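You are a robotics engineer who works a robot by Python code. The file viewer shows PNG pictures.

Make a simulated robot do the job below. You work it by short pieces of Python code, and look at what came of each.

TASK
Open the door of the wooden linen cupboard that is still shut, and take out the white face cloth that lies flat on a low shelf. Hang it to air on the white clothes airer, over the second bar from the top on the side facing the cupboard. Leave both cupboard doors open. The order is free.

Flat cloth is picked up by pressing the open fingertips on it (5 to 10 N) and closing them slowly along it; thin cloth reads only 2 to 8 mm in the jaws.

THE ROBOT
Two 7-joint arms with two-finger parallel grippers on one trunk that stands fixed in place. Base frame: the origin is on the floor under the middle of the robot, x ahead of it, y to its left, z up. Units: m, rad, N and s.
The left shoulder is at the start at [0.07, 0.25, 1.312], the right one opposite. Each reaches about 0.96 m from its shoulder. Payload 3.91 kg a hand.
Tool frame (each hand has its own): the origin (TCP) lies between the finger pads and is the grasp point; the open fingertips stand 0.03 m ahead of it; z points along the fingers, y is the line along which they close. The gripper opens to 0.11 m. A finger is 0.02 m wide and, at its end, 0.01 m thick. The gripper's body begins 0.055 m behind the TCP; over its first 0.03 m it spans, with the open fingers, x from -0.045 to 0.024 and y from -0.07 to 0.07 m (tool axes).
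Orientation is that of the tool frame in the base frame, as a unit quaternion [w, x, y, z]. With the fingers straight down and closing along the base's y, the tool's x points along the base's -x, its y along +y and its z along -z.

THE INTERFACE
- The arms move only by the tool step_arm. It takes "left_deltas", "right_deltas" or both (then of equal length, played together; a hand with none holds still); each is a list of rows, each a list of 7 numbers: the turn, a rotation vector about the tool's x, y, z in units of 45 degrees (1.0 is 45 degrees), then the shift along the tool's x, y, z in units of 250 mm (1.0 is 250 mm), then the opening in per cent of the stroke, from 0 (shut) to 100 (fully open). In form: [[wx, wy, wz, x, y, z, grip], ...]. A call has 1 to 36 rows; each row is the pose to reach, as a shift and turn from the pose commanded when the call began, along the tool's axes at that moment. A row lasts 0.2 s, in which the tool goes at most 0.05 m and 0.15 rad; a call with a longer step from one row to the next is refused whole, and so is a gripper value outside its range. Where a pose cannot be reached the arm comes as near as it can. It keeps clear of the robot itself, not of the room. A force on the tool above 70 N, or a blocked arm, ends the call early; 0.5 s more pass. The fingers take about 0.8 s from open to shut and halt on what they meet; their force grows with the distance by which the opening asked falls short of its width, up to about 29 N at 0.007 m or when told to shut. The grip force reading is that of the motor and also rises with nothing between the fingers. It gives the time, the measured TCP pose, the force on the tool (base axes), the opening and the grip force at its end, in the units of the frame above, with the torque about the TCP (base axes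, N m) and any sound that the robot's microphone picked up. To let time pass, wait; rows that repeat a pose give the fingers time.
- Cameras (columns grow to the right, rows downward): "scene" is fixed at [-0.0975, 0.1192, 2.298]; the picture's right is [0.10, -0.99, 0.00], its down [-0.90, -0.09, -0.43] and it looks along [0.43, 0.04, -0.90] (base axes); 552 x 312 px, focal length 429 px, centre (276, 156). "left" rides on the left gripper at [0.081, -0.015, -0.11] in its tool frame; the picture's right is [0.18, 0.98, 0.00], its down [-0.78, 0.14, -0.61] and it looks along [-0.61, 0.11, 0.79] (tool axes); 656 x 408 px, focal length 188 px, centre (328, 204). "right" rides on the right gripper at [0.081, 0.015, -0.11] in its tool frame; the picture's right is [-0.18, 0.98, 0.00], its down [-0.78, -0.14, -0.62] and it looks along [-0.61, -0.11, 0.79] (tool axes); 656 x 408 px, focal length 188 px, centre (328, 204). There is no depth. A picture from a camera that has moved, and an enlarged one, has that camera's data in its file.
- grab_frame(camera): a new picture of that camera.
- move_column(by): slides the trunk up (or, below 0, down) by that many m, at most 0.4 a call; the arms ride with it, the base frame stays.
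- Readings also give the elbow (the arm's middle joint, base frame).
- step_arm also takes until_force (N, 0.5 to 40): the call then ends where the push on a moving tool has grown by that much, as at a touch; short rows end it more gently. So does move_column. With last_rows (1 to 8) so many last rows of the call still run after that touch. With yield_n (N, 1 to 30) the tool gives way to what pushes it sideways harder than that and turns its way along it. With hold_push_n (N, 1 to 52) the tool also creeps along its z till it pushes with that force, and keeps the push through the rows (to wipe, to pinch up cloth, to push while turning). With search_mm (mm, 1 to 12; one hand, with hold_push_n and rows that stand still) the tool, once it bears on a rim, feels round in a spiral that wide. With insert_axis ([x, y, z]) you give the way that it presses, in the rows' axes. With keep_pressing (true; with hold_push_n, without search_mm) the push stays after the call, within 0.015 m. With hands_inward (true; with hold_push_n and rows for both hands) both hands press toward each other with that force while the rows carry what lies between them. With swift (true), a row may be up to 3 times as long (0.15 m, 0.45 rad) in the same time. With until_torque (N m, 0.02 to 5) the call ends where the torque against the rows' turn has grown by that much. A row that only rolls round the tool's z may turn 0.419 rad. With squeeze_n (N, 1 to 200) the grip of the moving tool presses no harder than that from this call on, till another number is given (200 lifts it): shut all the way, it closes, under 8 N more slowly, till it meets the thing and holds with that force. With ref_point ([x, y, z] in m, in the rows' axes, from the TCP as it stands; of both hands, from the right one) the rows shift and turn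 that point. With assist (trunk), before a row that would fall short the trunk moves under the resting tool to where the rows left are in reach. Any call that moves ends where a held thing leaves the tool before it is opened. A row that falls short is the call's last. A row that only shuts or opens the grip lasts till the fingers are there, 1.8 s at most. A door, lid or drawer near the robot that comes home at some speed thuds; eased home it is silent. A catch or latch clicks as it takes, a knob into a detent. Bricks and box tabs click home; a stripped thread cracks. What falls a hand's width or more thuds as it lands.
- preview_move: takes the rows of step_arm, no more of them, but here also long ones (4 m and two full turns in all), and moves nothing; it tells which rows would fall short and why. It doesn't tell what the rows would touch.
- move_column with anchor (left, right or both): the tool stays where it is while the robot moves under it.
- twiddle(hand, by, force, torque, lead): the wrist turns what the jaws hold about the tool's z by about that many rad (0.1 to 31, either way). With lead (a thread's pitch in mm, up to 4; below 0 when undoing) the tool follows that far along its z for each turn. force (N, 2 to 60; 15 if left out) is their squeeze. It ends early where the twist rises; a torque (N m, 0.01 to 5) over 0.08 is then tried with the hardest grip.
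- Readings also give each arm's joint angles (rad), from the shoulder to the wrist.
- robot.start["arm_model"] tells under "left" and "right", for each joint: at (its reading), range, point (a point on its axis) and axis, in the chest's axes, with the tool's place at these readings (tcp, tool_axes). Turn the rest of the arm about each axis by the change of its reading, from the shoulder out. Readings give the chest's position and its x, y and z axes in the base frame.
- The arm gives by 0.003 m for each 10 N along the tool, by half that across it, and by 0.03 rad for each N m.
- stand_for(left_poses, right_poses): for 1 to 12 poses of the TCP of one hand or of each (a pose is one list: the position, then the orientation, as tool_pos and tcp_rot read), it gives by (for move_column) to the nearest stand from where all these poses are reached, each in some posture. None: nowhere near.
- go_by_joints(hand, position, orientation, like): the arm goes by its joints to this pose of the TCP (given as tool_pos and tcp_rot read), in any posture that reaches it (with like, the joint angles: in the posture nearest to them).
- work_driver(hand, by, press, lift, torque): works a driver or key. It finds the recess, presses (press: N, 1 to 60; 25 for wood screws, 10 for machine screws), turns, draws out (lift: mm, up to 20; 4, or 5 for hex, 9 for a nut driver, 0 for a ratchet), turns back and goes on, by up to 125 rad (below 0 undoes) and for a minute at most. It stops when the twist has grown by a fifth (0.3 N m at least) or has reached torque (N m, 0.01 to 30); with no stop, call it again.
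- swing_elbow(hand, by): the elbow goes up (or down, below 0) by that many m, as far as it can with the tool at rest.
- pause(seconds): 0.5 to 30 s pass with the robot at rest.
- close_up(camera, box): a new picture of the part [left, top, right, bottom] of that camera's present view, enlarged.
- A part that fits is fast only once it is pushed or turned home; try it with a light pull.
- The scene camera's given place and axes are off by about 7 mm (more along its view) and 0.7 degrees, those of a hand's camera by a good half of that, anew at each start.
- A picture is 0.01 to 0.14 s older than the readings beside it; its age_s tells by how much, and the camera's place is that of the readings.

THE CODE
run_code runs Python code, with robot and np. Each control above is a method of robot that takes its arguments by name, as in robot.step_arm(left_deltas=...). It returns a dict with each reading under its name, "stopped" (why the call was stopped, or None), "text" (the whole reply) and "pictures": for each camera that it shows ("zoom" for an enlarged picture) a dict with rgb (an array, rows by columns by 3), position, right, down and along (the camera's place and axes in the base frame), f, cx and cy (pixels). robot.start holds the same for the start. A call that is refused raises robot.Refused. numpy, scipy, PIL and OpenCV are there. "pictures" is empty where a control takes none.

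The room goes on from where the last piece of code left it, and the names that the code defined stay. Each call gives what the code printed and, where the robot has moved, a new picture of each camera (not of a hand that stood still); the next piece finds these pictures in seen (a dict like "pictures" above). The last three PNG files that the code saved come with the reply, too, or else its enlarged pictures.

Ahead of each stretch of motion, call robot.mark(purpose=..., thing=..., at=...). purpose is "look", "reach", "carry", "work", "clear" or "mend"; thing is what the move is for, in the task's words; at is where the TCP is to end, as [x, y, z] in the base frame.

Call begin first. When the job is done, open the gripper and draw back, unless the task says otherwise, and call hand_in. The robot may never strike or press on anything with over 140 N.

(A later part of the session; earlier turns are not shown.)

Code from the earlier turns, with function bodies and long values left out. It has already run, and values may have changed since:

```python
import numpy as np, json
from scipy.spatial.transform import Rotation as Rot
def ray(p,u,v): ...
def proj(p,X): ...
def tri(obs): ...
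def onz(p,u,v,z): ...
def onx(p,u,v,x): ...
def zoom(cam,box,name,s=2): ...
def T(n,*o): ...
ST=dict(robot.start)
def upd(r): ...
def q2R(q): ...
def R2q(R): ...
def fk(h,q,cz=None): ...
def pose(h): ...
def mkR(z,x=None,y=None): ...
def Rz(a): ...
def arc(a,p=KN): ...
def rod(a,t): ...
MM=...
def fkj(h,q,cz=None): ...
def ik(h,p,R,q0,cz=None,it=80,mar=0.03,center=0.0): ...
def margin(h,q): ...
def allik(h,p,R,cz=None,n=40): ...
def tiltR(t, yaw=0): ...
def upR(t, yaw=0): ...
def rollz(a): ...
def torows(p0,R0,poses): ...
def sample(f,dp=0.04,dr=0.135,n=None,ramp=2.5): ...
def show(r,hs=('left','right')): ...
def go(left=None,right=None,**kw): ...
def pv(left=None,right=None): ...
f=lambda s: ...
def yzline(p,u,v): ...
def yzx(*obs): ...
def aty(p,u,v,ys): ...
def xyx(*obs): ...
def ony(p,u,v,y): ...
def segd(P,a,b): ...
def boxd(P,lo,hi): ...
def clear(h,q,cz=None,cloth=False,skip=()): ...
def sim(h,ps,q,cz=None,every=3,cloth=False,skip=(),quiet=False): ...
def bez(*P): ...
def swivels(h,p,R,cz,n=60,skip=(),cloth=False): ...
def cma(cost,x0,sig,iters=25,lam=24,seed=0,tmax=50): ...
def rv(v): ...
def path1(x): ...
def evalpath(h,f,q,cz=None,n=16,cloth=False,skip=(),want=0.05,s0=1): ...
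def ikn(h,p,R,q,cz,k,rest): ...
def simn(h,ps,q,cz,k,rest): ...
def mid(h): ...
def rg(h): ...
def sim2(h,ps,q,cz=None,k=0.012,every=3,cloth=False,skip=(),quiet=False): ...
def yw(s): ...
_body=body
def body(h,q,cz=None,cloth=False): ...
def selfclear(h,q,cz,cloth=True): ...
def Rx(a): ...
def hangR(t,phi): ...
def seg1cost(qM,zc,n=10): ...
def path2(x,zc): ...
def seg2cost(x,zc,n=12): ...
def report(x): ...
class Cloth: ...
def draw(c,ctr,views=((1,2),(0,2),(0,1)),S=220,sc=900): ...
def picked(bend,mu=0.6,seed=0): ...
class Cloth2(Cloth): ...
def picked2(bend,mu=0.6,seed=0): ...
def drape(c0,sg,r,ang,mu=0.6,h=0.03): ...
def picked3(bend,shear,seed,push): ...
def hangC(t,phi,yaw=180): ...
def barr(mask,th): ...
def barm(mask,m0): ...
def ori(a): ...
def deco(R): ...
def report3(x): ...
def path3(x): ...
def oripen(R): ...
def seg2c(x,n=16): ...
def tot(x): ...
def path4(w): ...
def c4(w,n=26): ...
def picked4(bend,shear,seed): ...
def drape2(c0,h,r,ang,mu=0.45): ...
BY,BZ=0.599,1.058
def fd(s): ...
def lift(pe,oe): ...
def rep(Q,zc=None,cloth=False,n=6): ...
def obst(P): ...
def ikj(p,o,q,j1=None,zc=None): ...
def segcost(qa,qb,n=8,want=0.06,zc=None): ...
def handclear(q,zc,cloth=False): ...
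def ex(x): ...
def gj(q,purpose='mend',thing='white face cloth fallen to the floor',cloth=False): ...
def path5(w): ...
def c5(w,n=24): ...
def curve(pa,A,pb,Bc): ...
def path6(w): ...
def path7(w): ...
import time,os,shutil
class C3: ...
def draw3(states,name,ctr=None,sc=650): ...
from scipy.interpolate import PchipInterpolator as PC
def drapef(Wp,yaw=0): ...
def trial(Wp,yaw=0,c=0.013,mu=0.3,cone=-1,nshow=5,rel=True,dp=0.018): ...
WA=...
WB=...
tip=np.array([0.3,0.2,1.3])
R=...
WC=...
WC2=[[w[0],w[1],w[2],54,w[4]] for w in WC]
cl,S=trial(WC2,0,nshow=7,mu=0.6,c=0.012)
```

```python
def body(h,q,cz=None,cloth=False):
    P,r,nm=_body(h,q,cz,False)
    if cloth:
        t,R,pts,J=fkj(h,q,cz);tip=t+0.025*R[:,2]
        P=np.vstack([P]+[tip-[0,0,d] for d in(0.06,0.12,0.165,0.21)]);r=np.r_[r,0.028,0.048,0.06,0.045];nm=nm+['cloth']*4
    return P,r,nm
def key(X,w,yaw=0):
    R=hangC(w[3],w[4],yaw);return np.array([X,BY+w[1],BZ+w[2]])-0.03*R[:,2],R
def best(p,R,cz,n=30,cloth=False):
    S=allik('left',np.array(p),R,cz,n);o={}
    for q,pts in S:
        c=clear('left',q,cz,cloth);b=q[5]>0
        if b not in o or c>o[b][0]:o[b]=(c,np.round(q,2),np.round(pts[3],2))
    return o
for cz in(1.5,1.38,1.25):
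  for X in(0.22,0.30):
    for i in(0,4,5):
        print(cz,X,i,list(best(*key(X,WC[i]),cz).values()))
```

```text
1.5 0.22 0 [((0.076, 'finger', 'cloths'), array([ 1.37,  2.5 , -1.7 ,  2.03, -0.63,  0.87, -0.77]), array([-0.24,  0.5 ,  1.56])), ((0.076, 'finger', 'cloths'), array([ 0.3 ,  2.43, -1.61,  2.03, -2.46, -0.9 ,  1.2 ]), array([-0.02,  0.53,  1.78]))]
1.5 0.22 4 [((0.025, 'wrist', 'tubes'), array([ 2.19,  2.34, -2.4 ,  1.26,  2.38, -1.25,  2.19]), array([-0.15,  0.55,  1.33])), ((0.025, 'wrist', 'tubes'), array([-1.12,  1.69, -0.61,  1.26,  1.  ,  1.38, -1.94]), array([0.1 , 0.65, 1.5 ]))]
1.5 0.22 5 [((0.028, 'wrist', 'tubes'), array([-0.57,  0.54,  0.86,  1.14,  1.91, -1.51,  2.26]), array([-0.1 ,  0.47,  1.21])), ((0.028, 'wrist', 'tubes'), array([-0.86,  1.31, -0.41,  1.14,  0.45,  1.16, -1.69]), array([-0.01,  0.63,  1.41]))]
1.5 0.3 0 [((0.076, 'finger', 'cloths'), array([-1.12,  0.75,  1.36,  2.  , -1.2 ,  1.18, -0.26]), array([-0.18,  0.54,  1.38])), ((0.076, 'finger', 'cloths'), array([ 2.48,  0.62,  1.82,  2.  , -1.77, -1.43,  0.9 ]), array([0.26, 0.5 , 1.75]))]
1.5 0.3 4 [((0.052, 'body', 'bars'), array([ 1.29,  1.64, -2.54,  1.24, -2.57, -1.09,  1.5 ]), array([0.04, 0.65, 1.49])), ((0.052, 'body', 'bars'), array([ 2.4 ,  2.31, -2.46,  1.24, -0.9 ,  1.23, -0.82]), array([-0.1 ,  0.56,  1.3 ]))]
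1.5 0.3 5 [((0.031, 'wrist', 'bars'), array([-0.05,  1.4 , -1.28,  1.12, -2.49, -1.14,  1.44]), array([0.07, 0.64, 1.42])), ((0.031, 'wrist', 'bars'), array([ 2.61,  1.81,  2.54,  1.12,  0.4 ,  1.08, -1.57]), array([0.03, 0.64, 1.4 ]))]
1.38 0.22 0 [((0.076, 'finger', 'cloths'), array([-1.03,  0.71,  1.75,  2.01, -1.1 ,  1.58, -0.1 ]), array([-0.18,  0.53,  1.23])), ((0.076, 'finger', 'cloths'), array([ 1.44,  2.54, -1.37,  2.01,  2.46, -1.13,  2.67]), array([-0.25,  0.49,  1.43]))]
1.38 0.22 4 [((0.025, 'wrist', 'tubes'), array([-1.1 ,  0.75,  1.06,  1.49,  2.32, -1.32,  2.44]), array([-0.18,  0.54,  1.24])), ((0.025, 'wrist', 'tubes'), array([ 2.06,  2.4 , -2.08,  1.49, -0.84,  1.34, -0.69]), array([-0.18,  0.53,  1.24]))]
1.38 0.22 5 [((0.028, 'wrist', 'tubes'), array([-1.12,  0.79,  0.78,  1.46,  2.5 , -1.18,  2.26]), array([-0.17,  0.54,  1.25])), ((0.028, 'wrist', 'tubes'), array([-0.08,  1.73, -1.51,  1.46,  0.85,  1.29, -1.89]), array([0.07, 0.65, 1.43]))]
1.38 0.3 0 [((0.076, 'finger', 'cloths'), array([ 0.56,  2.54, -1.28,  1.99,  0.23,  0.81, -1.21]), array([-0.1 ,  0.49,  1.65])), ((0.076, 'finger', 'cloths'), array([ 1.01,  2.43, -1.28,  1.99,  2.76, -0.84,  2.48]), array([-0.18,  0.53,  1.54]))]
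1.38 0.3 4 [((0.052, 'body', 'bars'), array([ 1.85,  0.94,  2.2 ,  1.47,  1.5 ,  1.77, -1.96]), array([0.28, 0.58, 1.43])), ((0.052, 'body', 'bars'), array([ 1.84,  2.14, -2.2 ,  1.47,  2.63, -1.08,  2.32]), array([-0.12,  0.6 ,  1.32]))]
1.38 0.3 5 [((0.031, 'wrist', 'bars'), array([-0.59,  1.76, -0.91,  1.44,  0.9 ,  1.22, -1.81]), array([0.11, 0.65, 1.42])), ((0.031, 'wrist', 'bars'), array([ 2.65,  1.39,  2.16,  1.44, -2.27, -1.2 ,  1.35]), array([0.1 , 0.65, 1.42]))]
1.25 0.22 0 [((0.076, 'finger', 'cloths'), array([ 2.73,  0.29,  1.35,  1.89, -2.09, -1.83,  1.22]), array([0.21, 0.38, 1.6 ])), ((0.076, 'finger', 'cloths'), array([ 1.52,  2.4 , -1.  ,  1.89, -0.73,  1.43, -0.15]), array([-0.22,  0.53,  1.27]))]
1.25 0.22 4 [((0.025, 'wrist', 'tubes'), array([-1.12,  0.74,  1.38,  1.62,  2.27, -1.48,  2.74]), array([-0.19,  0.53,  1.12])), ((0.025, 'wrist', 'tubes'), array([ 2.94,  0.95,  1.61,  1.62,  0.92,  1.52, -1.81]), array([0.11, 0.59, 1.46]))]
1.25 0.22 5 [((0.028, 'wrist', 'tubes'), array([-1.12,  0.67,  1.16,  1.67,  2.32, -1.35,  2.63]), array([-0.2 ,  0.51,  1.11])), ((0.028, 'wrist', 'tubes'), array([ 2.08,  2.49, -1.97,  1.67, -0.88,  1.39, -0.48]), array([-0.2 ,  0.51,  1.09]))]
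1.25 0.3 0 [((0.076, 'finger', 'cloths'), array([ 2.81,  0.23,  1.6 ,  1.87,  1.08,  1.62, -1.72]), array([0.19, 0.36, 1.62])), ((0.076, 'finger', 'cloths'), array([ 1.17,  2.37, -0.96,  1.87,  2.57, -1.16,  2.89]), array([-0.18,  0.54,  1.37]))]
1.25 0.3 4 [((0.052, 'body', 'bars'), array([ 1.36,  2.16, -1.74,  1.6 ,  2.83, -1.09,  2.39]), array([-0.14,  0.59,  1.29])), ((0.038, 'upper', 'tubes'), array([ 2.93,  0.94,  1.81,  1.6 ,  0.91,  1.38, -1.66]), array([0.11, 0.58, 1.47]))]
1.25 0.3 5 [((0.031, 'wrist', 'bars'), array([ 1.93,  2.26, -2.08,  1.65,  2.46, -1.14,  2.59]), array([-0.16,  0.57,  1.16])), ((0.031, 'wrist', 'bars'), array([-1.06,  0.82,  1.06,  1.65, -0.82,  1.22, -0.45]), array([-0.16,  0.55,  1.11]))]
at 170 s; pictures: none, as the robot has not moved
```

```python
def WD(X,t=48,ph=(-20,-25,-30,-35,-42,-48)):
    return [[X,0.025,0.26,t,ph[0]],[X,0.025,0.17,t,ph[1]],[X,0.035,0.11,t,ph[2]],[X,0.075,0.07,t,ph[3]],[X,0.095,0.0,t,ph[4]],[X,0.05,-0.082,t,ph[5]]]
def track(ps,q,cz,cloth=False):
    Q=[];w=(9,);me=0
    for p,R,g in ps:
        q,e,pts=ik('left',np.array(p),R,q,cz,mar=0.01);Q.append(q);me=max(me,e);w=min(w,clear('left',q,cz,cloth))
    Q=np.array(Q);return Q,w,me,np.min([margin('left',q) for q in Q],0)
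for cz in(1.25,1.32,1.39,1.46):
  for X in(0.26,0.31):
    ps=sample(drapef(WD(X)),dp=0.04,dr=0.2)[::-1];o=[]
    for seed in([-1.06,0.82,1.06,1.65,-0.82,1.22,-0.45],[-0.9,0.8,0.8,1.5,-0.7,1.2,-0.6],[-0.7,0.7,1.1,1.5,-1.1,1.3,-0.4],[-1.0,1.0,0.4,1.5,-0.3,1.2,-1.0]):
        Q,w,me,mg=track(ps,np.array(seed),cz);o.append((min(w[0],0.035)+0.1*min(mg.min(),0.15)-me,w,round(me,4),mg.min().round(2),Q[0].round(2),Q[-1].round(2),fkj('left',Q[0],cz)[2][3].round(2)))
    print(cz,X,*max(o,key=lambda a:a[0])[1:])
```

```text
1.25 0.26 (0.031, 'wrist', 'bars') 0.0002 0.01 [-1.09  0.71  1.12  1.7  -0.84  1.23 -0.5 ] [-1.14  0.97  2.04  1.94 -1.08  1.61  0.09] [-0.19  0.52  1.11]
1.25 0.31 (0.031, 'wrist', 'bars') 0.0002 0.01 [-1.11  0.83  1.05  1.68 -0.78  1.11 -0.5 ] [-1.14  1.06  1.97  1.92 -1.14  1.54  0.13] [-0.16  0.56  1.13]
1.32 0.26 (0.031, 'wrist', 'bars') 0.0002 0.01 [-1.01  0.71  0.96  1.6  -0.86  1.2  -0.63] [-1.14  0.83  1.86  2.02 -1.1   1.48 -0.03] [-0.18  0.52  1.15]
1.32 0.31 (0.031, 'wrist', 'bars') 0.0001 0.01 [-1.14  0.9   0.85  1.58 -0.62  1.01 -0.74] [-1.14  0.93  1.8   2.   -1.15  1.4   0.02] [-0.14  0.57  1.21]
1.39 0.26 (0.023, 'fore', 'tubes') 0.0001 0.1 [-0.7   0.56  0.94  1.46 -1.15  1.38 -0.63] [-1.05  0.73  1.67  2.06 -1.18  1.42 -0.13] [-0.14  0.48  1.13]
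1.39 0.31 (0.031, 'wrist', 'bars') 0.0002 0.01 [-1.12  1.01  0.59  1.45 -0.37  0.94 -1.02] [-1.14  0.83  1.62  2.04 -1.19  1.27 -0.09] [-0.11  0.6   1.29]
1.46 0.26 (0.031, 'wrist', 'bars') 0.0002 0.01 [-0.98  0.93  0.42  1.29 -0.4   1.03 -1.15] [-1.14  0.65  1.5   2.08 -1.19  1.23 -0.28] [-0.12  0.57  1.31]
1.46 0.31 (0.031, 'wrist', 'bars') 0.0002 0.01 [-0.87  0.99  0.34  1.27 -0.39  0.98 -1.11] [-1.14  0.77  1.45  2.05 -1.24  1.14 -0.21] [-0.09  0.59  1.31]
at 170 s; pictures: none, as the robot has not moved
```

```python
def ikj1(p,R,q,cz,j1):
    q=np.array(q,float)
    for _ in range(12):
        q,e,pts=ik('left',p,R,q,cz,mar=0.0);n=np.linalg.svd(fkj('left',q,cz)[3])[2][-1]
        if abs(q[0]-j1)<2e-3:break
        q=q+n*np.clip((j1-q[0])/n[0],-0.3,0.3)
    return q
def parts(q,cz,cloth=False):
    P,r,nm=body('left',q,cz,cloth);D=obst(P);d=np.min(list(D.values()),0)-r;nm=np.array(nm)
    return {k:d[nm==k].min() for k in dict.fromkeys(nm)}
for cz in(1.32,1.39,1.46,1.50):
  for X in(0.26,0.31):
   for j1 in(-1.05,-0.85):
    ps=sample(drapef(WD(X)),dp=0.04,dr=0.2);q=ikj1(ps[0][0],ps[0][1],[-1.1,0.8,1.6,2.04,-1.19,1.27,-0.09],cz,j1)
    Q,w,me,mg=track(ps,q,cz);pp=[parts(q,cz) for q in Q]
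    print(cz,X,j1,{str(k):round(float(min(p[k] for p in pp)),3) for k in('upper','elbow','fore','wrist','body','cam')},mg.min().round(2),Q[0].round(2),Q[-1].round(2))
```

```text
1.32 0.26 -1.05 {'upper': 0.082, 'elbow': 0.127, 'fore': 0.024, 'wrist': 0.031, 'body': 0.038, 'cam': 0.038} 0.1 [-1.05  0.85  1.84  2.02 -1.14  1.54 -0.  ] [-0.78  0.59  1.05  1.6  -1.11  1.4  -0.49]
1.32 0.26 -0.85 {'upper': 0.065, 'elbow': 0.091, 'fore': 0.009, 'wrist': 0.031, 'body': 0.038, 'cam': 0.038} 0.3 [-0.85  0.88  1.78  2.02 -1.22  1.67  0.05] [-0.64  0.53  1.11  1.6  -1.24  1.53 -0.44]
1.32 0.31 -1.05 {'upper': 0.058, 'elbow': 0.103, 'fore': 0.01, 'wrist': 0.031, 'body': 0.038, 'cam': 0.038} 0.1 [-1.05  0.94  1.76  2.   -1.19  1.46  0.04] [-0.78  0.69  0.94  1.58 -1.05  1.27 -0.48]
1.32 0.31 -0.85 {'upper': 0.045, 'elbow': 0.072, 'fore': -0.008, 'wrist': 0.031, 'body': 0.038, 'cam': 0.038} 0.3 [-0.85  0.96  1.69  2.   -1.27  1.58  0.08] [-0.65  0.62  0.99  1.58 -1.19  1.39 -0.42]
1.39 0.26 -1.05 {'upper': 0.095, 'elbow': 0.119, 'fore': 0.025, 'wrist': 0.031, 'body': 0.038, 'cam': 0.038} 0.1 [-1.05  0.73  1.67  2.06 -1.18  1.42 -0.13] [-0.72  0.57  0.93  1.46 -1.12  1.37 -0.64]
1.39 0.26 -0.85 {'upper': 0.081, 'elbow': 0.109, 'fore': 0.01, 'wrist': 0.031, 'body': 0.038, 'cam': 0.038} 0.3 [-0.85  0.74  1.64  2.06 -1.27  1.57 -0.07] [-0.6   0.5   1.01  1.46 -1.27  1.49 -0.59]
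1.39 0.31 -1.05 {'upper': 0.072, 'elbow': 0.091, 'fore': 0.008, 'wrist': 0.031, 'body': 0.038, 'cam': 0.038} 0.1 [-1.05  0.84  1.6   2.04 -1.23  1.33 -0.07] [-0.7   0.67  0.81  1.45 -1.07  1.25 -0.62]
1.39 0.31 -0.85 {'upper': 0.059, 'elbow': 0.082, 'fore': -0.01, 'wrist': 0.031, 'body': 0.038, 'cam': 0.038} 0.3 [-0.85  0.84  1.54  2.04 -1.32  1.47 -0.03] [-0.59  0.59  0.89  1.45 -1.22  1.37 -0.57]
1.46 0.26 -1.05 {'upper': 0.08, 'elbow': 0.1, 'fore': 0.021, 'wrist': 0.031, 'body': 0.038, 'cam': 0.038} 0.1 [-1.05  0.64  1.5   2.08 -1.24  1.3  -0.25] [-0.64  0.57  0.81  1.29 -1.13  1.35 -0.79]
1.46 0.26 -0.85 {'upper': 0.083, 'elbow': 0.09, 'fore': 0.004, 'wrist': 0.031, 'body': 0.038, 'cam': 0.038} 0.3 [-0.85  0.63  1.49  2.08 -1.34  1.47 -0.21] [-0.54  0.5   0.92  1.29 -1.29  1.47 -0.75]
1.46 0.31 -1.05 {'upper': 0.057, 'elbow': 0.07, 'fore': 0.006, 'wrist': 0.031, 'body': 0.038, 'cam': 0.038} 0.1 [-1.05  0.76  1.43  2.06 -1.28  1.21 -0.18] [-0.59  0.66  0.69  1.27 -1.08  1.25 -0.77]
1.46 0.31 -0.85 {'upper': 0.061, 'elbow': 0.063, 'fore': -0.012, 'wrist': 0.031, 'body': 0.038, 'cam': 0.038} 0.3 [-0.85  0.73  1.39  2.06 -1.38  1.37 -0.14] [-0.5   0.58  0.8   1.27 -1.24  1.36 -0.72]
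1.5 0.26 -1.05 {'upper': 0.071, 'elbow': 0.081, 'fore': 0.017, 'wrist': 0.031, 'body': 0.038, 'cam': 0.038} 0.1 [-1.05  0.61  1.4   2.07 -1.27  1.24 -0.33] [-0.58  0.58  0.75  1.17 -1.13  1.35 -0.89]
1.5 0.26 -0.85 {'upper': 0.071, 'elbow': 0.075, 'fore': 0.001, 'wrist': 0.031, 'body': 0.038, 'cam': 0.038} 0.3 [-0.85  0.58  1.4   2.07 -1.37  1.41 -0.28] [-0.49  0.51  0.87  1.17 -1.3   1.46 -0.85]
1.5 0.31 -1.05 {'upper': 0.046, 'elbow': 0.051, 'fore': -0.0, 'wrist': 0.031, 'body': 0.038, 'cam': 0.038} 0.1 [-1.05  0.72  1.33  2.05 -1.31  1.14 -0.25] [-0.52  0.65  0.63  1.15 -1.08  1.26 -0.87]
1.5 0.31 -0.85 {'upper': 0.048, 'elbow': 0.048, 'fore': -0.017, 'wrist': 0.031, 'body': 0.038, 'cam': 0.038} 0.3 [-0.85  0.69  1.31  2.05 -1.41  1.31 -0.21] [-0.45  0.57  0.75  1.15 -1.24  1.36 -0.82]
at 170 s; pictures: none, as the robot has not moved
```

```python
for cz in(1.33,1.40,1.47):
  for X,ph in((0.22,(-25,-28,-30,-33,-36,-42)),(0.235,(-25,-28,-32,-36,-40,-46)),(0.21,(-25,-28,-30,-30,-32,-40))):
   for j1 in(-1.05,-0.8):
    ps=sample(drapef(WD(X,48,ph)),dp=0.04,dr=0.2);q=ikj1(ps[0][0],ps[0][1],[-1.1,0.8,1.6,2.04,-1.19,1.27,-0.09],cz,j1)
    Q,w,me,mg=track(ps,q,cz);pp=[parts(q,cz) for q in Q]
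    print(cz,X,j1,{str(k):round(float(min(p[k] for p in pp)),3) for k in('upper','fore','wrist','body','cam')},int(np.argmin([p['fore'] for p in pp])),len(pp),Q[0].round(2),Q[-1].round(2))
```

```text
1.33 0.22 -1.05 {'upper': 0.098, 'fore': 0.037, 'wrist': 0.04, 'body': 0.031, 'cam': 0.056} 12 13 [-1.05  0.76  1.86  2.   -1.05  1.59 -0.03] [-0.78  0.49  1.13  1.64 -1.21  1.46 -0.57]
1.33 0.22 -0.8 {'upper': 0.077, 'fore': 0.018, 'wrist': 0.04, 'body': 0.031, 'cam': 0.056} 12 13 [-0.8   0.81  1.81  2.   -1.15  1.77  0.06] [-0.61  0.43  1.23  1.64 -1.37  1.63 -0.52]
1.33 0.235 -1.05 {'upper': 0.092, 'fore': 0.032, 'wrist': 0.032, 'body': 0.036, 'cam': 0.045} 12 13 [-1.05  0.79  1.83  2.   -1.07  1.57 -0.02] [-0.78  0.53  1.09  1.6  -1.15  1.44 -0.54]
1.33 0.235 -0.8 {'upper': 0.072, 'fore': 0.013, 'wrist': 0.032, 'body': 0.036, 'cam': 0.045} 12 13 [-0.8   0.83  1.78  2.   -1.17  1.74  0.07] [-0.61  0.46  1.18  1.6  -1.32  1.61 -0.48]
1.33 0.21 -1.05 {'upper': 0.101, 'fore': 0.042, 'wrist': 0.049, 'body': 0.028, 'cam': 0.063} 11 12 [-1.05  0.74  1.87  2.   -1.04  1.61 -0.04] [-0.78  0.47  1.16  1.66 -1.24  1.48 -0.59]
1.33 0.21 -0.8 {'upper': 0.081, 'fore': 0.023, 'wrist': 0.049, 'body': 0.028, 'cam': 0.063} 11 12 [-0.8   0.79  1.83  2.   -1.14  1.79  0.05] [-0.6   0.4   1.26  1.66 -1.4   1.65 -0.54]
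1.4 0.22 -1.05 {'upper': 0.112, 'fore': 0.037, 'wrist': 0.04, 'body': 0.031, 'cam': 0.056} 12 13 [-1.05  0.65  1.69  2.04 -1.1   1.48 -0.17] [-0.74  0.48  1.01  1.51 -1.22  1.41 -0.72]
1.4 0.22 -0.8 {'upper': 0.093, 'fore': 0.018, 'wrist': 0.04, 'body': 0.031, 'cam': 0.056} 12 13 [-0.8   0.67  1.67  2.04 -1.21  1.68 -0.08] [-0.58  0.41  1.13  1.51 -1.4   1.58 -0.67]
1.4 0.235 -1.05 {'upper': 0.104, 'fore': 0.032, 'wrist': 0.032, 'body': 0.036, 'cam': 0.045} 12 13 [-1.05  0.67  1.67  2.04 -1.11  1.46 -0.15] [-0.73  0.53  0.97  1.47 -1.17  1.4  -0.69]
1.4 0.235 -0.8 {'upper': 0.088, 'fore': 0.013, 'wrist': 0.032, 'body': 0.036, 'cam': 0.045} 12 13 [-0.8   0.69  1.65  2.04 -1.23  1.65 -0.07] [-0.57  0.44  1.09  1.47 -1.35  1.57 -0.63]
1.4 0.21 -1.05 {'upper': 0.118, 'fore': 0.042, 'wrist': 0.049, 'body': 0.028, 'cam': 0.063} 11 12 [-1.05  0.63  1.7   2.03 -1.09  1.5  -0.18] [-0.75  0.46  1.04  1.53 -1.25  1.41 -0.74]
1.4 0.21 -0.8 {'upper': 0.097, 'fore': 0.023, 'wrist': 0.049, 'body': 0.028, 'cam': 0.063} 11 12 [-0.8   0.65  1.69  2.03 -1.2   1.7  -0.09] [-0.58  0.38  1.16  1.53 -1.43  1.59 -0.7 ]
1.47 0.22 -1.05 {'upper': 0.102, 'fore': 0.036, 'wrist': 0.04, 'body': 0.031, 'cam': 0.056} 12 13 [-1.05  0.56  1.52  2.04 -1.15  1.38 -0.31] [-0.68  0.49  0.9   1.34 -1.22  1.37 -0.87]
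1.47 0.22 -0.8 {'upper': 0.103, 'fore': 0.018, 'wrist': 0.04, 'body': 0.031, 'cam': 0.056} 12 13 [-0.8   0.55  1.53  2.04 -1.28  1.6  -0.23] [-0.54  0.41  1.04  1.34 -1.42  1.53 -0.83]
1.47 0.235 -1.05 {'upper': 0.091, 'fore': 0.032, 'wrist': 0.032, 'body': 0.036, 'cam': 0.045} 12 13 [-1.05  0.59  1.5   2.04 -1.17  1.35 -0.29] [-0.65  0.53  0.85  1.29 -1.17  1.38 -0.84]
1.47 0.235 -0.8 {'upper': 0.093, 'fore': 0.013, 'wrist': 0.032, 'body': 0.036, 'cam': 0.045} 12 13 [-0.8   0.58  1.51  2.04 -1.29  1.56 -0.21] [-0.52  0.44  1.    1.29 -1.37  1.53 -0.8 ]
1.47 0.21 -1.05 {'upper': 0.111, 'fore': 0.04, 'wrist': 0.049, 'body': 0.028, 'cam': 0.063} 11 12 [-1.05  0.54  1.53  2.04 -1.14  1.4  -0.32] [-0.69  0.47  0.93  1.36 -1.25  1.37 -0.89]
1.47 0.21 -0.8 {'upper': 0.11, 'fore': 0.022, 'wrist': 0.049, 'body': 0.028, 'cam': 0.063} 11 12 [-0.8   0.54  1.55  2.04 -1.27  1.62 -0.24] [-0.54  0.38  1.07  1.36 -1.45  1.53 -0.86]
at 170 s; pictures: none, as the robot has not moved
```

```python
from scipy.interpolate import BSpline
from scipy.optimize import minimize
def bfk(Q,cz,h='left'):
    m=MM[h];n=len(Q);R=np.tile(np.array(ST['chest axes']).T,(n,1,1));t=np.tile(np.array(ST['chest position'],float),(n,1));t[:,2]=cz;pts=[];ax=[]
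    for i in range(7):
        pts.append(R@m['p'][i]+t);ax.append(R@m['a'][i]);a=np.array(m['a'][i]);K=np.array([[0,-a[2],a[1]],[a[2],0,-a[0]],[-a[1],a[0],0]]);d=(Q[:,i]-m['at'][i])[:,None,None]
        Ri=np.eye(3)+np.sin(d)*K+(1-np.cos(d))*(K@K);t=np.einsum('nij,nj->ni',R,m['p'][i]-Ri@m['p'][i])+t;R=R@Ri
    return R@m['tcp']+t,R@m['Rt'],np.stack(pts,1),np.stack(ax,1)
RAD=np.r_[[0.058]*6,0.07,np.linspace(0.052,0.042,7),0.055,0.045,[0.028]*6,0.03,[0.012]*2,0.028,0.048,0.06,0.045]
def bbody(Q,cz):
    t,R,p,ax=bfk(Q,cz);L=[p[:,1]+(p[:,3]-p[:,1])*s for s in np.linspace(0.2,1,6)]+[p[:,3]]+[p[:,3]+(p[:,5]-p[:,3])*s for s in np.linspace(0,1,7)]+[p[:,5],t-0.135*R[:,:,2]]
    L+=[t+R@np.array([x,y,-0.08]) for y in(-0.04,0,0.04) for x in(-0.02,0)]+[t+R@np.array([0.085,-0.015,-0.115])]+[t+z*R[:,:,2] for z in(-0.02,0.018)]
    L+=[t+0.025*R[:,:,2]-[0,0,d] for d in(0.06,0.12,0.165,0.21)]
    return np.stack(L,1),t,R,p,ax
def basis(nc,ns):
    k=np.r_[[0]*3,np.linspace(0,1,nc-2),[1]*3];return BSpline(k,np.eye(nc),3)(np.linspace(0,1,ns))
def pcost(Q,cz,want=0.06,det=False,cloth=True,wn=3.0):
    P,t,R,p,ax=bbody(Q,cz);n=len(Q);d=np.min(list(obst(P.reshape(-1,3)).values()),0).reshape(n,-1)-RAD
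    if not cloth:d=d[:,:-4]
    ds=boxd(P[:,7:].reshape(-1,3),[-0.15,-0.17,cz-0.4],[0.125,0.17,cz+0.1]).reshape(n,-1)-RAD[7:]
    dc=np.linalg.norm(P[:,-4:,None]-P[:,None,:16],axis=3)-RAD[-4:,None]-RAD[:16]
    J=np.concatenate([np.cross(ax,t[:,None]-p),ax],2).transpose(0,2,1);N=np.linalg.svd(J)[2][:,-1];dq=np.gradient(Q,axis=0);nv=(N*dq).sum(1)
    mg=np.minimum(Q-MM['left']['lo'],MM['left']['hi']-Q);wantm=np.array([0.1,0.3,0.5,0.25,0.5,0.3,0.5])
    up=(R[:,2,2]-R[:,2,0])/2**.5
    c=[300*(np.maximum(0,want-d)**2).sum(),300*(np.maximum(0,0.05-ds)**2).sum()+cloth*300*(np.maximum(0,0.02-dc)**2).sum(),wn*n*(nv**2).sum(),30*(np.maximum(0,wantm-mg)**2).sum(),0.05*n*(np.diff(Q,axis=0)**2).sum(),1.0*n*(np.diff(t,axis=0)**2).sum(),cloth*2*(np.maximum(0,up+0.6)**2).sum()]
    if det:return np.round(c,2),d.min().round(3),np.unravel_index(d.argmin(),d.shape),ds.min().round(3),dc.min().round(3)
    return sum(c)
def plan(qa,qb,cz,init,nc=8,ns=36,it=60,**kw):
    B=basis(nc,ns);K=np.array([qa]+init+[qb],float);C0=np.array([np.interp(np.linspace(0,1,nc),np.linspace(0,1,len(K)),K[:,j]) for j in range(7)]).T
    full=lambda x:np.vstack([qa,x.reshape(-1,7),qb])
    r=minimize(lambda x:pcost(B@full(x),cz,**kw),C0[1:-1].ravel(),method='L-BFGS-B',options=dict(maxiter=it,maxfun=10**6))
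    return full(r.x),r.fun
CZ=1.45;PH=(-25,-28,-30,-33,-36,-42);WT=WD(0.22,48,PH)
pT,RT=key(0.22,WT[0]);qT=ikj1(pT,RT,[-1.05,0.58,1.57,2.04,-1.14,1.41,-0.27],CZ,-1.0);qa=np.array(ST['left_joint angles'])
t0=time.time();Ca,f_=plan(qa,qT,CZ,[[-0.9,0.5,0.5,1.5,-0.6,-0.8,-1.3],[-1.0,0.6,1.2,1.2,-0.8,0.6,-0.8],[-1.0,0.5,1.9,1.7,-1,1.3,-0.4]],it=70)
Q=basis(8,36)@Ca;print(time.time()-t0,f_,pcost(Q,CZ,det=True))
t,R,p,ax=bfk(Q,CZ)
for i in range(0,36,2):print(i,Q[i].round(2),t[i].round(3),np.round(deco(R[i])),'el',p[i,3].round(2),clear('left',Q[i],CZ,True))
```

```text
34.60858416557312 7.616477059232165 (array([3.25, 0.  , 0.36, 0.09, 2.27, 1.61, 0.03]), np.float64(-0.011), (np.int64(0), np.int64(22)), np.float64(0.06), np.float64(0.097))
0 [-0.59  0.42  0.13  2.26 -0.53 -1.76 -1.54] [0.245 0.515 1.041] [90. -0. 54.] el [-0.12  0.41  1.14] (-0.011, 'cam', 'cloths')
2 [-0.93  0.11  0.34  2.22 -0.45 -1.3  -1.  ] [0.105 0.513 0.963] [115. -21.  40.] el [-0.24  0.3   1.2 ] (0.065, 'cam', 'tubes')
4 [-1.05 -0.04  0.49  2.11 -0.52 -0.99 -0.68] [0.008 0.546 0.943] [129. -33.  37.] el [-0.27  0.24  1.24] (0.064, 'body', 'tubes')
6 [-1.06 -0.1   0.61  1.98 -0.67 -0.76 -0.5 ] [-0.045  0.59   0.94 ] [128. -42.  42.] el [-0.27  0.22  1.24] (0.059, 'body', 'tubes')
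8 [-1.05 -0.11  0.73  1.88 -0.85 -0.57 -0.35] [-0.072  0.637  0.956] [119. -47.  49.] el [-0.27  0.22  1.24] (0.058, 'cloth', 'tubes')
10 [-1.05 -0.1   0.86  1.83 -1.04 -0.38 -0.2 ] [-0.085  0.684  0.995] [107. -51.  58.] el [-0.27  0.23  1.24] (0.066, 'cloth', 'tubes')
12 [-1.06 -0.08  1.    1.83 -1.18 -0.2  -0.09] [-0.086  0.722  1.048] [ 94. -51.  65.] el [-0.28  0.24  1.24] (0.07, 'cloth', 'tubes')
14 [-1.04 -0.08  1.16  1.85 -1.25 -0.   -0.07] [-0.081  0.745  1.105] [ 83. -50.  70.] el [-0.28  0.24  1.24] (0.062, 'cloth', 'tubes')
16 [-1.   -0.09  1.32  1.9  -1.24  0.2  -0.15] [-0.073  0.749  1.159] [ 73. -47.  75.] el [-0.27  0.23  1.23] (0.059, 'cloth', 'tubes')
18 [-0.94 -0.11  1.46  1.95 -1.16  0.41 -0.29] [-0.057  0.738  1.204] [ 60. -44.  80.] el [-0.25  0.23  1.21] (0.059, 'cloth', 'tubes')
20 [-0.87 -0.08  1.55  1.96 -1.05  0.63 -0.45] [-0.023  0.725  1.234] [ 45. -41.  86.] el [-0.24  0.24  1.19] (0.058, 'cloth', 'tubes')
22 [-0.81  0.03  1.55  1.91 -0.95  0.85 -0.57] [0.035 0.718 1.247] [ 27. -39.  90.] el [-0.22  0.28  1.17] (0.06, 'cloth', 'tubes')
24 [-0.77  0.2   1.48  1.81 -0.88  1.07 -0.62] [0.107 0.718 1.253] [  7. -38.  91.] el [-0.2   0.35  1.17] (0.064, 'cloth', 'bar2')
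26 [-0.76  0.41  1.41  1.7  -0.84  1.26 -0.64] [0.171 0.716 1.266] [ -9. -37.  88.] el [-0.18  0.43  1.19] (0.058, 'cloth', 'bar2')
28 [-0.78  0.6   1.39  1.63 -0.86  1.42 -0.64] [0.209 0.716 1.293] [-17. -33.  79.] el [-0.16  0.49  1.22] (0.062, 'cloth', 'bar2')
30 [-0.84  0.72  1.47  1.64 -0.92  1.52 -0.64] [0.22  0.716 1.335] [-19. -26.  69.] el [-0.15  0.53  1.26] (0.073, 'cloth', 'bar2')
32 [-0.92  0.76  1.58  1.73 -1.02  1.56 -0.58] [0.216 0.703 1.366] [-16. -20.  60.] el [-0.15  0.54  1.28] (0.08, 'cloth', 'bar2')
34 [-0.98  0.68  1.62  1.92 -1.12  1.52 -0.4 ] [0.204 0.666 1.36 ] [ -7. -20.  52.] el [-0.18  0.52  1.29] (0.05, 'cloth', 'bar2')
at 170 s; pictures: none, as the robot has not moved
```

```python
CZ=1.34
pT,RT=key(0.22,[0.22,0.03,0.285,48,-25]);qT=ikj1(pT,RT,[-1.05,0.76,1.86,2.,-1.05,1.59,-0.03],CZ,-1.0);print(qT)
print([clear('left',qa,z,True) for z in np.linspace(1.116,CZ,6)])
t0=time.time();Ca,f_=plan(qa,qT,CZ,[list(c) for c in Ca[1:-1]],it=90,wn=8)
Q=basis(8,36)@Ca;print(time.time()-t0,f_,pcost(Q,CZ,det=True))
t,R,p,ax=bfk(Q,CZ)
for i in list(range(0,36,2))+[35]:print(i,Q[i].round(2),t[i].round(3),np.round(deco(R[i])),'el',p[i,3].round(2),clear('left',Q[i],CZ,True))
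```

```text
[-1.     0.818  1.898  1.963 -1.066  1.667  0.023]
[(0.093, 'wrist', 'ldoor'), (0.093, 'wrist', 'ldoor'), (0.093, 'wrist', 'ldoor'), (0.093, 'wrist', 'ldoor'), (0.093, 'wrist', 'ldoor'), (0.055, 'cam', 'cloths')]
33.12897729873657 5.515457985166753 (array([0.76, 0.  , 0.16, 0.1 , 2.28, 1.63, 0.31]), np.float64(0.029), (np.int64(35), np.int64(27)), np.float64(0.074), np.float64(0.09))
0 [-0.59  0.42  0.13  2.26 -0.53 -1.76 -1.54] [0.245 0.515 0.931] [90. -0. 54.] el [-0.12  0.41  1.03] (0.055, 'cam', 'cloths')
2 [-0.75  0.29  0.32  2.26 -0.45 -1.55 -1.29] [0.185 0.544 0.909] [102. -13.  49.] el [-0.18  0.37  1.05] (0.061, 'cam', 'bar2')
4 [-0.89  0.14  0.45  2.22 -0.42 -1.35 -1.05] [0.108 0.557 0.879] [116. -22.  44.] el [-0.23  0.31  1.08] (0.061, 'cam', 'tubes')
6 [-0.99 -0.    0.55  2.16 -0.46 -1.13 -0.83] [0.027 0.573 0.861] [127. -30.  43.] el [-0.26  0.26  1.11] (0.06, 'cloth', 'tubes')
8 [-1.05 -0.09  0.67  2.06 -0.6  -0.89 -0.62] [-0.037  0.609  0.868] [127. -40.  47.] el [-0.27  0.23  1.13] (0.058, 'body', 'tubes')
10 [-1.06 -0.11  0.8   1.96 -0.82 -0.63 -0.42] [-0.072  0.661  0.899] [115. -48.  57.] el [-0.28  0.22  1.13] (0.058, 'body', 'tubes')
12 [-1.06 -0.1   0.95  1.89 -1.07 -0.38 -0.25] [-0.085  0.707  0.944] [ 96. -49.  70.] el [-0.28  0.22  1.13] (0.066, 'cloth', 'tubes')
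14 [-1.05 -0.1   1.12  1.9  -1.28 -0.19 -0.12] [-0.086  0.739  1.008] [ 81. -46.  79.] el [-0.28  0.23  1.13] (0.063, 'cloth', 'tubes')
16 [-1.05 -0.11  1.28  2.   -1.42 -0.08 -0.06] [-0.077  0.746  1.097] [ 70. -40.  89.] el [-0.28  0.23  1.14] (0.059, 'cloth', 'tubes')
18 [-1.06 -0.12  1.42  2.13 -1.46  0.01 -0.04] [-0.05   0.732  1.185] [ 60. -35.  96.] el [-0.28  0.22  1.14] (0.056, 'cloth', 'tubes')
20 [-1.03 -0.07  1.51  2.22 -1.41  0.13 -0.07] [-0.001  0.716  1.237] [ 50. -32.  99.] el [-0.28  0.24  1.13] (0.058, 'cloth', 'tubes')
22 [-0.96  0.06  1.52  2.19 -1.27  0.34 -0.14] [0.069 0.718 1.239] [ 37. -36.  97.] el [-0.26  0.29  1.11] (0.056, 'body', 'tubes')
24 [-0.85  0.27  1.47  2.04 -1.07  0.64 -0.23] [0.158 0.726 1.227] [ 17. -43.  94.] el [-0.22  0.37  1.09] (0.058, 'cloth', 'bars')
26 [-0.75  0.51  1.42  1.84 -0.87  0.98 -0.31] [0.233 0.721 1.242] [ -8. -45.  95.] el [-0.16  0.46  1.09] (0.057, 'fore', 'tubes')
28 [-0.71  0.72  1.42  1.67 -0.74  1.29 -0.37] [0.263 0.714 1.284] [-26. -41.  93.] el [-0.12  0.53  1.12] (0.058, 'fore', 'tubes')
30 [-0.77  0.87  1.51  1.59 -0.72  1.53 -0.38] [0.256 0.707 1.326] [-31. -36.  82.] el [-0.1   0.57  1.16] (0.056, 'upper', 'tubes')
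32 [-0.87  0.93  1.67  1.62 -0.81  1.68 -0.3 ] [0.235 0.692 1.354] [-26. -33.  67.] el [-0.11  0.58  1.2 ] (0.049, 'upper', 'tubes')
34 [-0.97  0.88  1.83  1.81 -0.97  1.71 -0.12] [0.21  0.662 1.364] [-10. -28.  52.] el [-0.13  0.57  1.21] (0.049, 'cloth', 'bar2')
35 [-1.    0.82  1.9   1.96 -1.07  1.67  0.02] [0.198 0.637 1.361] [  0. -25.  48.] el [-0.16  0.55  1.21] (0.029, 'cloth', 'cloths')
at 170 s; pictures: none, as the robot has not moved
```

```python
robot.mark(purpose='mend',thing='white face cloth',at=[0.25,0.514,0.93])
r=upd(robot.move_column(by=0.224));show(r,['left']);CMD={h:pose(h) for h in('left','right')}
def jpath(C,cz,s0=0,s1=1,grip=0):
    sp_=BSpline(np.r_[[0]*3,np.linspace(0,1,len(C)-2),[1]*3],C,3)
    p0,R0=CMD['left'];pa,Ra,_,_=fkj('left',sp_(s0),cz);dp=p0-pa;dr=Rot.from_matrix(R0@Ra.T).as_rotvec()
    def f(s):
        p,R,_,_=fkj('left',sp_(s0+(s1-s0)*s),cz);w=max(0,1-3*s)
        return p+dp*w,Rot.from_rotvec(dr*w).as_matrix()@R,grip
    return f
cz=ST['chest position'][2];q=ST['left_joint angles']
ps=sample(jpath(Ca,cz,0,20.5/35),dp=0.03,dr=0.11);print(len(ps))
print(sim2('left',ps,q,cz,k=0,every=3,cloth=True));pv(left=ps)
za=zoom('left',[255,155,375,245],'a.png',1.5)
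c=proj(seen['scene'],[0.23,0.54,0.84]);print(c)
zb=zoom('scene',[int(c[0])-40,int(c[1])-25,int(c[0])+40,int(c[1])+25],'b.png',2)
```

```text
t 173.0 stopped None
left tool_pos=[0.2502, 0.5128, 0.9295] tcp_rot=[-0.322, 0.628, 0.631, 0.322] force=[0.4, 0.1, -0.1] wrist_torque=[-0.03, -0.02, 0.01] grip_width=0.0044 finger_force=2.6 joint angles=[-0.592, 0.415, 0.131, 2.26, -0.529, -1.761, -1.541] elbow=[-0.1172, 0.4146, 1.0265]
chest [0.0014, -0.0009, 1.3384] [-0.774, 0.166]
[]
30
0 [0.247 0.516 0.929] [-0.59  0.41  0.14  2.26 -0.53 -1.76 -1.53] el [-0.12   0.412  1.024] 0.0 (0.057, 'cam', 'cloths')
3 [0.191 0.542 0.908] [-0.74  0.3   0.31  2.26 -0.46 -1.57 -1.3 ] el [-0.175  0.374  1.045] 0.0 (0.063, 'cam', 'bar2')
6 [0.11  0.557 0.878] [-0.89  0.15  0.44  2.22 -0.42 -1.36 -1.05] el [-0.227  0.316  1.075] 0.0 (0.063, 'cam', 'tubes')
9 [0.025 0.574 0.86 ] [-1.    0.    0.55  2.15 -0.47 -1.13 -0.81] el [-0.26   0.262  1.107] 0.0 (0.059, 'cloth', 'tubes')
12 [-0.047  0.621  0.872] [-1.06 -0.09  0.69  2.04 -0.65 -0.83 -0.56] el [-0.274  0.228  1.13 ] 0.0 (0.056, 'body', 'tubes')
15 [-0.08   0.686  0.919] [-1.07 -0.1   0.87  1.92 -0.96 -0.51 -0.31] el [-0.277  0.225  1.135] 0.0001 (0.06, 'cloth', 'tubes')
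18 [-0.085  0.734  0.992] [-1.07 -0.09  1.07  1.89 -1.26 -0.25 -0.11] el [-0.279  0.233  1.137] 0.0001 (0.062, 'cloth', 'tubes')
21 [-0.079  0.746  1.079] [-1.09 -0.09  1.22  1.98 -1.43 -0.14 -0.01] el [-0.285  0.231  1.148] 0.0001 (0.058, 'cloth', 'tubes')
24 [-0.057  0.737  1.164] [-1.13 -0.1   1.33  2.1  -1.53 -0.09  0.07] el [-0.293  0.229  1.164] 0.0001 (0.055, 'cloth', 'tubes')
27 [-0.006  0.717  1.232] [-1.14 -0.07  1.43  2.21 -2.85 -0.02  1.41] el [-0.296  0.242  1.169] 0.001 (0.057, 'cloth', 'tubes')
29 [0.015 0.714 1.24 ] [-1.14 -0.03  1.42  2.23 -2.85 -0.02  1.42] el [-0.296  0.256  1.169] 0.0084 (0.056, 'cloth', 'tubes')
(array([-1.142, -0.035,  1.415,  2.229, -2.852, -0.022,  1.42 ]), (0.055, 'cloth', 'tubes'), np.float64(0.008440870815739666))
every row is in reach
[163.913 241.545]
at 174 s; pictures: scene, right, left, a.png, b.png
```

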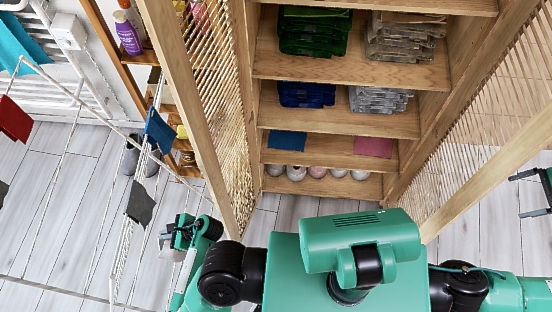

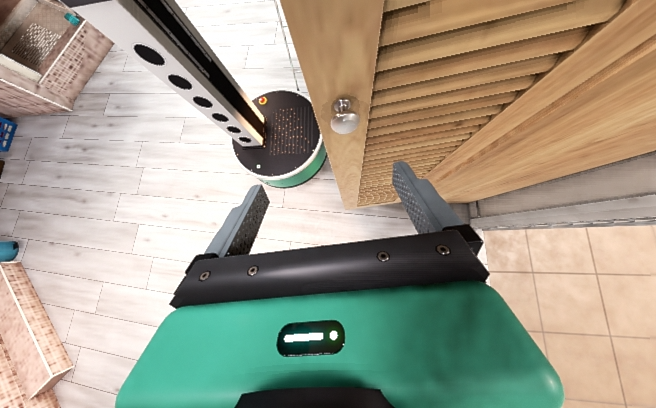

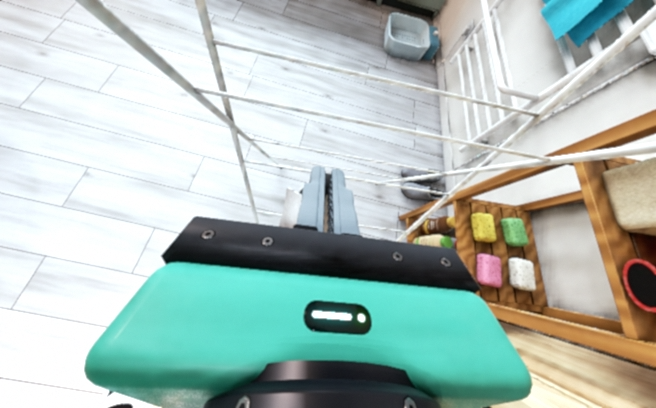

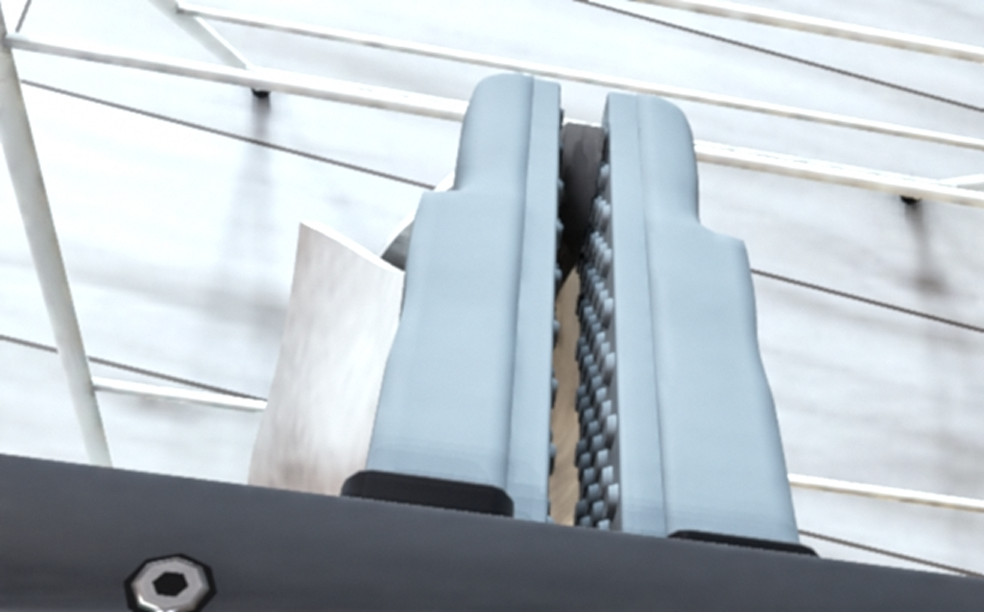

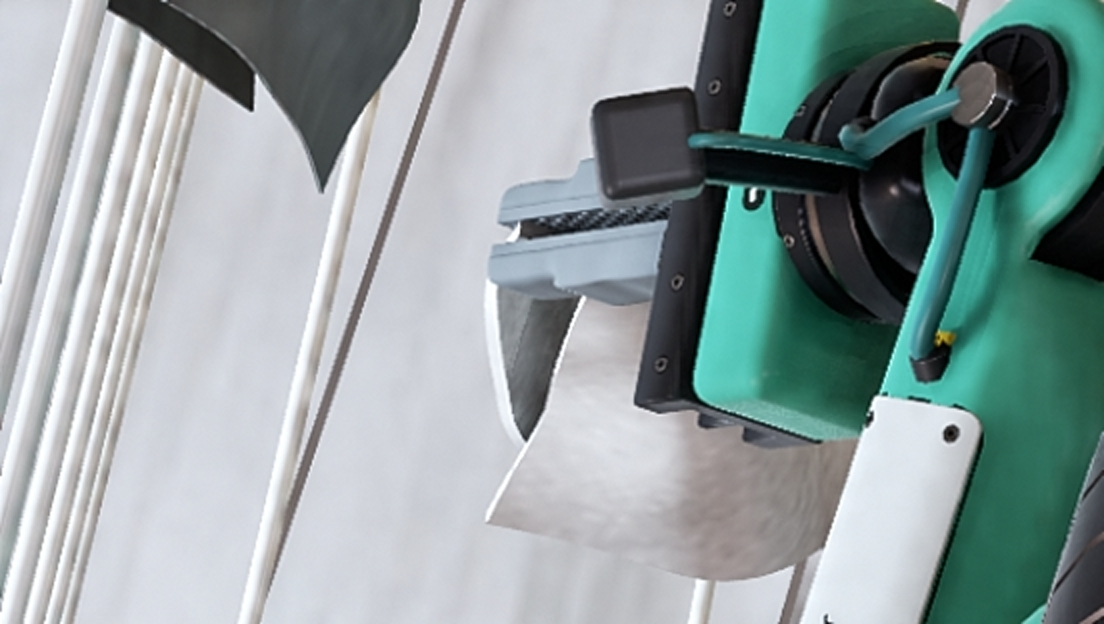

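```python
_pc=pcost
def pcost(Q,cz,det=False,**kw):
    t,R,p,ax=bfk(Q,cz);J=np.concatenate([np.cross(ax,t[:,None]-p),0.3*ax],2).transpose(0,2,1);sv=np.linalg.svd(J,compute_uv=False)[:,-1]
    e=3000*(np.maximum(0,0.06-sv)**2).sum()+3*(np.maximum(0,-0.9-Q[:,0])**2).sum()
    if det:return _pc(Q,cz,det=True,**kw),e,sv.min()
    return _pc(Q,cz,**kw)+e
CZ=ST['chest position'][2];qa=np.array(ST['left_joint angles'])
res=[]
for init in([[-0.9,0.2,0.4,2.1,-0.4,-1.3,-1.0],[-1.0,0.0,0.8,1.7,-0.3,-0.4,-0.9],[-0.95,0.0,1.4,1.9,-0.4,0.5,-0.9],[-0.8,0.6,1.5,1.7,-0.8,1.4,-0.5]],):
    Cb,f_=plan(qa,qT,CZ,init,it=110,wn=15);res.append((f_,Cb))
Q=basis(8,36)@Cb;print(f_,pcost(Q,CZ,det=True,wn=15))
t,R,p,ax=bfk(Q,CZ)
for i in list(range(0,36,2))+[35]:print(i,Q[i].round(2),t[i].round(3),np.round(deco(R[i])),'el',p[i,3].round(2),clear('left',Q[i],CZ,True))
ps=sample(jpath(Cb,CZ),dp=0.03,dr=0.11);print(len(ps));print(sim2('left',ps,qa,CZ,k=0,every=5,cloth=True))
```

```text
7.321571851570801 ((array([1.2 , 0.  , 0.9 , 0.09, 2.23, 2.09, 0.62]), np.float64(0.029), (np.int64(35), np.int64(27)), np.float64(0.047), np.float64(0.089)), np.float64(0.19105794469958387), np.float64(0.05624508170907749))
0 [-0.59  0.42  0.13  2.26 -0.53 -1.76 -1.54] [0.246 0.514 0.929] [90. -0. 54.] el [-0.12  0.41  1.02] (0.057, 'cam', 'cloths')
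2 [-0.72  0.27  0.33  2.24 -0.46 -1.64 -1.29] [0.175 0.543 0.901] [108. -11.  49.] el [-0.17  0.36  1.04] (0.065, 'cam', 'bar2')
4 [-0.82  0.11  0.46  2.18 -0.42 -1.46 -1.06] [0.097 0.555 0.864] [124. -19.  44.] el [-0.21  0.3   1.06] (0.07, 'cam', 'tubes')
6 [-0.9  -0.02  0.57  2.1  -0.43 -1.25 -0.83] [0.023 0.568 0.836] [136. -27.  41.] el [-0.24  0.25  1.08] (0.059, 'cloth', 'tubes')
8 [-0.95 -0.09  0.68  2.   -0.53 -0.98 -0.59] [-0.039  0.605  0.833] [141. -40.  40.] el [-0.25  0.23  1.09] (0.059, 'body', 'tubes')
10 [-0.97 -0.11  0.83  1.89 -0.69 -0.68 -0.36] [-0.077  0.664  0.86 ] [136. -54.  43.] el [-0.26  0.22  1.1 ] (0.059, 'body', 'tubes')
12 [-0.97 -0.1   1.    1.82 -0.86 -0.37 -0.18] [-0.091  0.719  0.91 ] [121. -63.  50.] el [-0.26  0.23  1.1 ] (0.072, 'cloth', 'tubes')
14 [-0.94 -0.09  1.19  1.81 -1.   -0.08 -0.12] [-0.091  0.756  0.979] [ 96. -65.  66.] el [-0.25  0.23  1.1 ] (0.068, 'cloth', 'tubes')
16 [-0.9  -0.1   1.41  1.88 -1.06  0.17 -0.21] [-0.086  0.763  1.07 ] [ 70. -58.  85.] el [-0.24  0.23  1.09] (0.06, 'cloth', 'tubes')
18 [-0.86 -0.11  1.59  1.98 -1.05  0.38 -0.39] [-0.07   0.744  1.155] [ 54. -44.  96.] el [-0.24  0.23  1.08] (0.058, 'cloth', 'tubes')
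20 [-0.81 -0.08  1.69  2.05 -1.    0.56 -0.55] [-0.031  0.72   1.207] [ 41. -32.  99.] el [-0.23  0.24  1.06] (0.059, 'cloth', 'tubes')
22 [-0.78  0.03  1.65  2.03 -0.95  0.73 -0.63] [0.037 0.716 1.211] [ 27. -29.  99.] el [-0.21  0.28  1.06] (0.051, 'cloth', 'tubes')
24 [-0.76  0.22  1.48  1.91 -0.91  0.9  -0.59] [0.132 0.722 1.181] [ 10. -35.  96.] el [-0.2   0.36  1.06] (0.063, 'body', 'tubes')
26 [-0.75  0.44  1.31  1.75 -0.87  1.06 -0.5 ] [0.22  0.722 1.151] [ -4. -44.  88.] el [-0.17  0.44  1.08] (0.054, 'fore', 'tubes')
28 [-0.76  0.67  1.23  1.6  -0.82  1.24 -0.42] [0.274 0.723 1.16 ] [-13. -50.  79.] el [-0.14  0.51  1.12] (0.05, 'wrist', 'tubes')
30 [-0.79  0.86  1.32  1.53 -0.78  1.42 -0.38] [0.292 0.725 1.235] [-21. -46.  74.] el [-0.11  0.56  1.16] (0.051, 'cloth', 'bar2')
32 [-0.84  0.95  1.53  1.58 -0.8   1.58 -0.31] [0.276 0.704 1.324] [-25. -38.  69.] el [-0.09  0.59  1.2 ] (0.041, 'upper', 'tubes')
34 [-0.94  0.91  1.78  1.78 -0.93  1.67 -0.13] [0.23  0.662 1.365] [-14. -30.  56.] el [-0.12  0.58  1.21] (0.049, 'cloth', 'cloths')
35 [-1.    0.82  1.9   1.96 -1.07  1.67  0.02] [0.199 0.637 1.36 ] [  0. -25.  48.] el [-0.15  0.55  1.2 ] (0.029, 'cloth', 'cloths')
53
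0 [0.247 0.515 0.929] [-0.59  0.41  0.14  2.26 -0.53 -1.76 -1.53] el [-0.118  0.411  1.023] 0.0 (0.057, 'cam', 'cloths')
5 [0.14  0.549 0.883] [-0.77  0.19  0.4   2.21 -0.44 -1.56 -1.17] el [-0.19   0.333  1.043] 0.0 (0.068, 'cam', 'bar2')
10 [0.003 0.576 0.832] [-0.93 -0.04  0.59  2.07 -0.45 -1.18 -0.75] el [-0.242  0.245  1.084] 0.0 (0.058, 'cloth', 'tubes')
15 [-0.083  0.681  0.873] [-0.98 -0.1   0.86  1.87 -0.75 -0.59 -0.28] el [-0.258  0.225  1.105] 0.0 (0.064, 'body', 'tubes')
20 [-0.091  0.76   0.995] [-0.94 -0.09  1.23  1.82 -1.07 -0.04 -0.08] el [-0.252  0.233  1.097] 0.0 (0.066, 'cloth', 'tubes')
25 [-0.074  0.749  1.141] [-0.84 -0.11  1.58  1.97 -1.1   0.36 -0.32] el [-0.231  0.225  1.072] 0.0 (0.058, 'cloth', 'tubes')
30 [0.022 0.715 1.214] [-0.76  0.01  1.68  2.04 -0.99  0.72 -0.6 ] el [-0.211  0.272  1.051] 0.0 (0.052, 'cloth', 'tubes')
35 [0.163 0.723 1.169] [-0.75  0.29  1.43  1.86 -0.9   0.95 -0.56] el [-0.188  0.383  1.06 ] 0.0 (0.074, 'fore', 'tubes')
40 [0.272 0.723 1.158] [-0.77  0.66  1.23  1.61 -0.81  1.22 -0.43] el [-0.141  0.511  1.117] 0.0 (0.05, 'wrist', 'tubes')
45 [0.285 0.713 1.3  ] [-0.87  0.94  1.47  1.55 -0.76  1.52 -0.36] el [-0.1    0.584  1.195] 0.0 (0.046, 'upper', 'tubes')
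50 [0.209 0.646 1.363] [-1.06  0.84  1.88  1.9  -0.98  1.62 -0.07] el [-0.157  0.56   1.22 ] 0.0 (0.036, 'cloth', 'cloths')
52 [0.199 0.637 1.36 ] [-1.08  0.8   1.91  1.96 -1.03  1.61 -0.01] el [-0.171  0.549  1.22 ] 0.0 (0.029, 'cloth', 'cloths')
(array([-1.084,  0.798,  1.913,  1.963, -1.028,  1.609, -0.01 ]), (0.029, 'cloth', 'cloths'), np.float64(7.086007810517068e-05))
at 174 s; pictures: none, as the robot has not moved
```

```python
ps=sample(jpath(Cb,CZ,0,20/35),dp=0.03,dr=0.11);print(len(ps))
res=sim2('left',ps,qa,CZ,k=0,quiet=True,cloth=True);print(res);tx=pv(left=ps)
assert 'short' not in tx and res[1][0]>0.04
robot.mark(purpose='mend',thing='white face cloth',at=[float(v) for v in ps[-1][0]])
r=go(left=ps)
print(clear('left',ST['left_joint angles'],None,True))
```

```text
31
(array([-0.793, -0.076,  1.706,  2.051, -1.033,  0.58 , -0.532]), (0.055, 'body', 'tubes'), np.float64(6.460100593342607e-05))
every row is in reach
t 180.8 stopped None
left tool_pos=[-0.033, 0.7246, 1.2064] tcp_rot=[-0.089, 0.509, 0.417, 0.748] force=[-0.4, -0.2, -0.4] wrist_torque=[-0.05, 0.02, 0.02] grip_width=0.0029 finger_force=28.6 joint angles=[-0.836, -0.07, 1.679, 2.026, -0.958, 0.555, -0.585] elbow=[-0.2262, 0.2427, 1.0719]
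chest [0.0005, -0.002, 1.3395] [-0.774, 0.166]
["left joints allow a turn about the tool's z of: [2.618, -4.189]"]
(0.058, 'cloth', 'tubes')
at 181 s; pictures: scene, left
```

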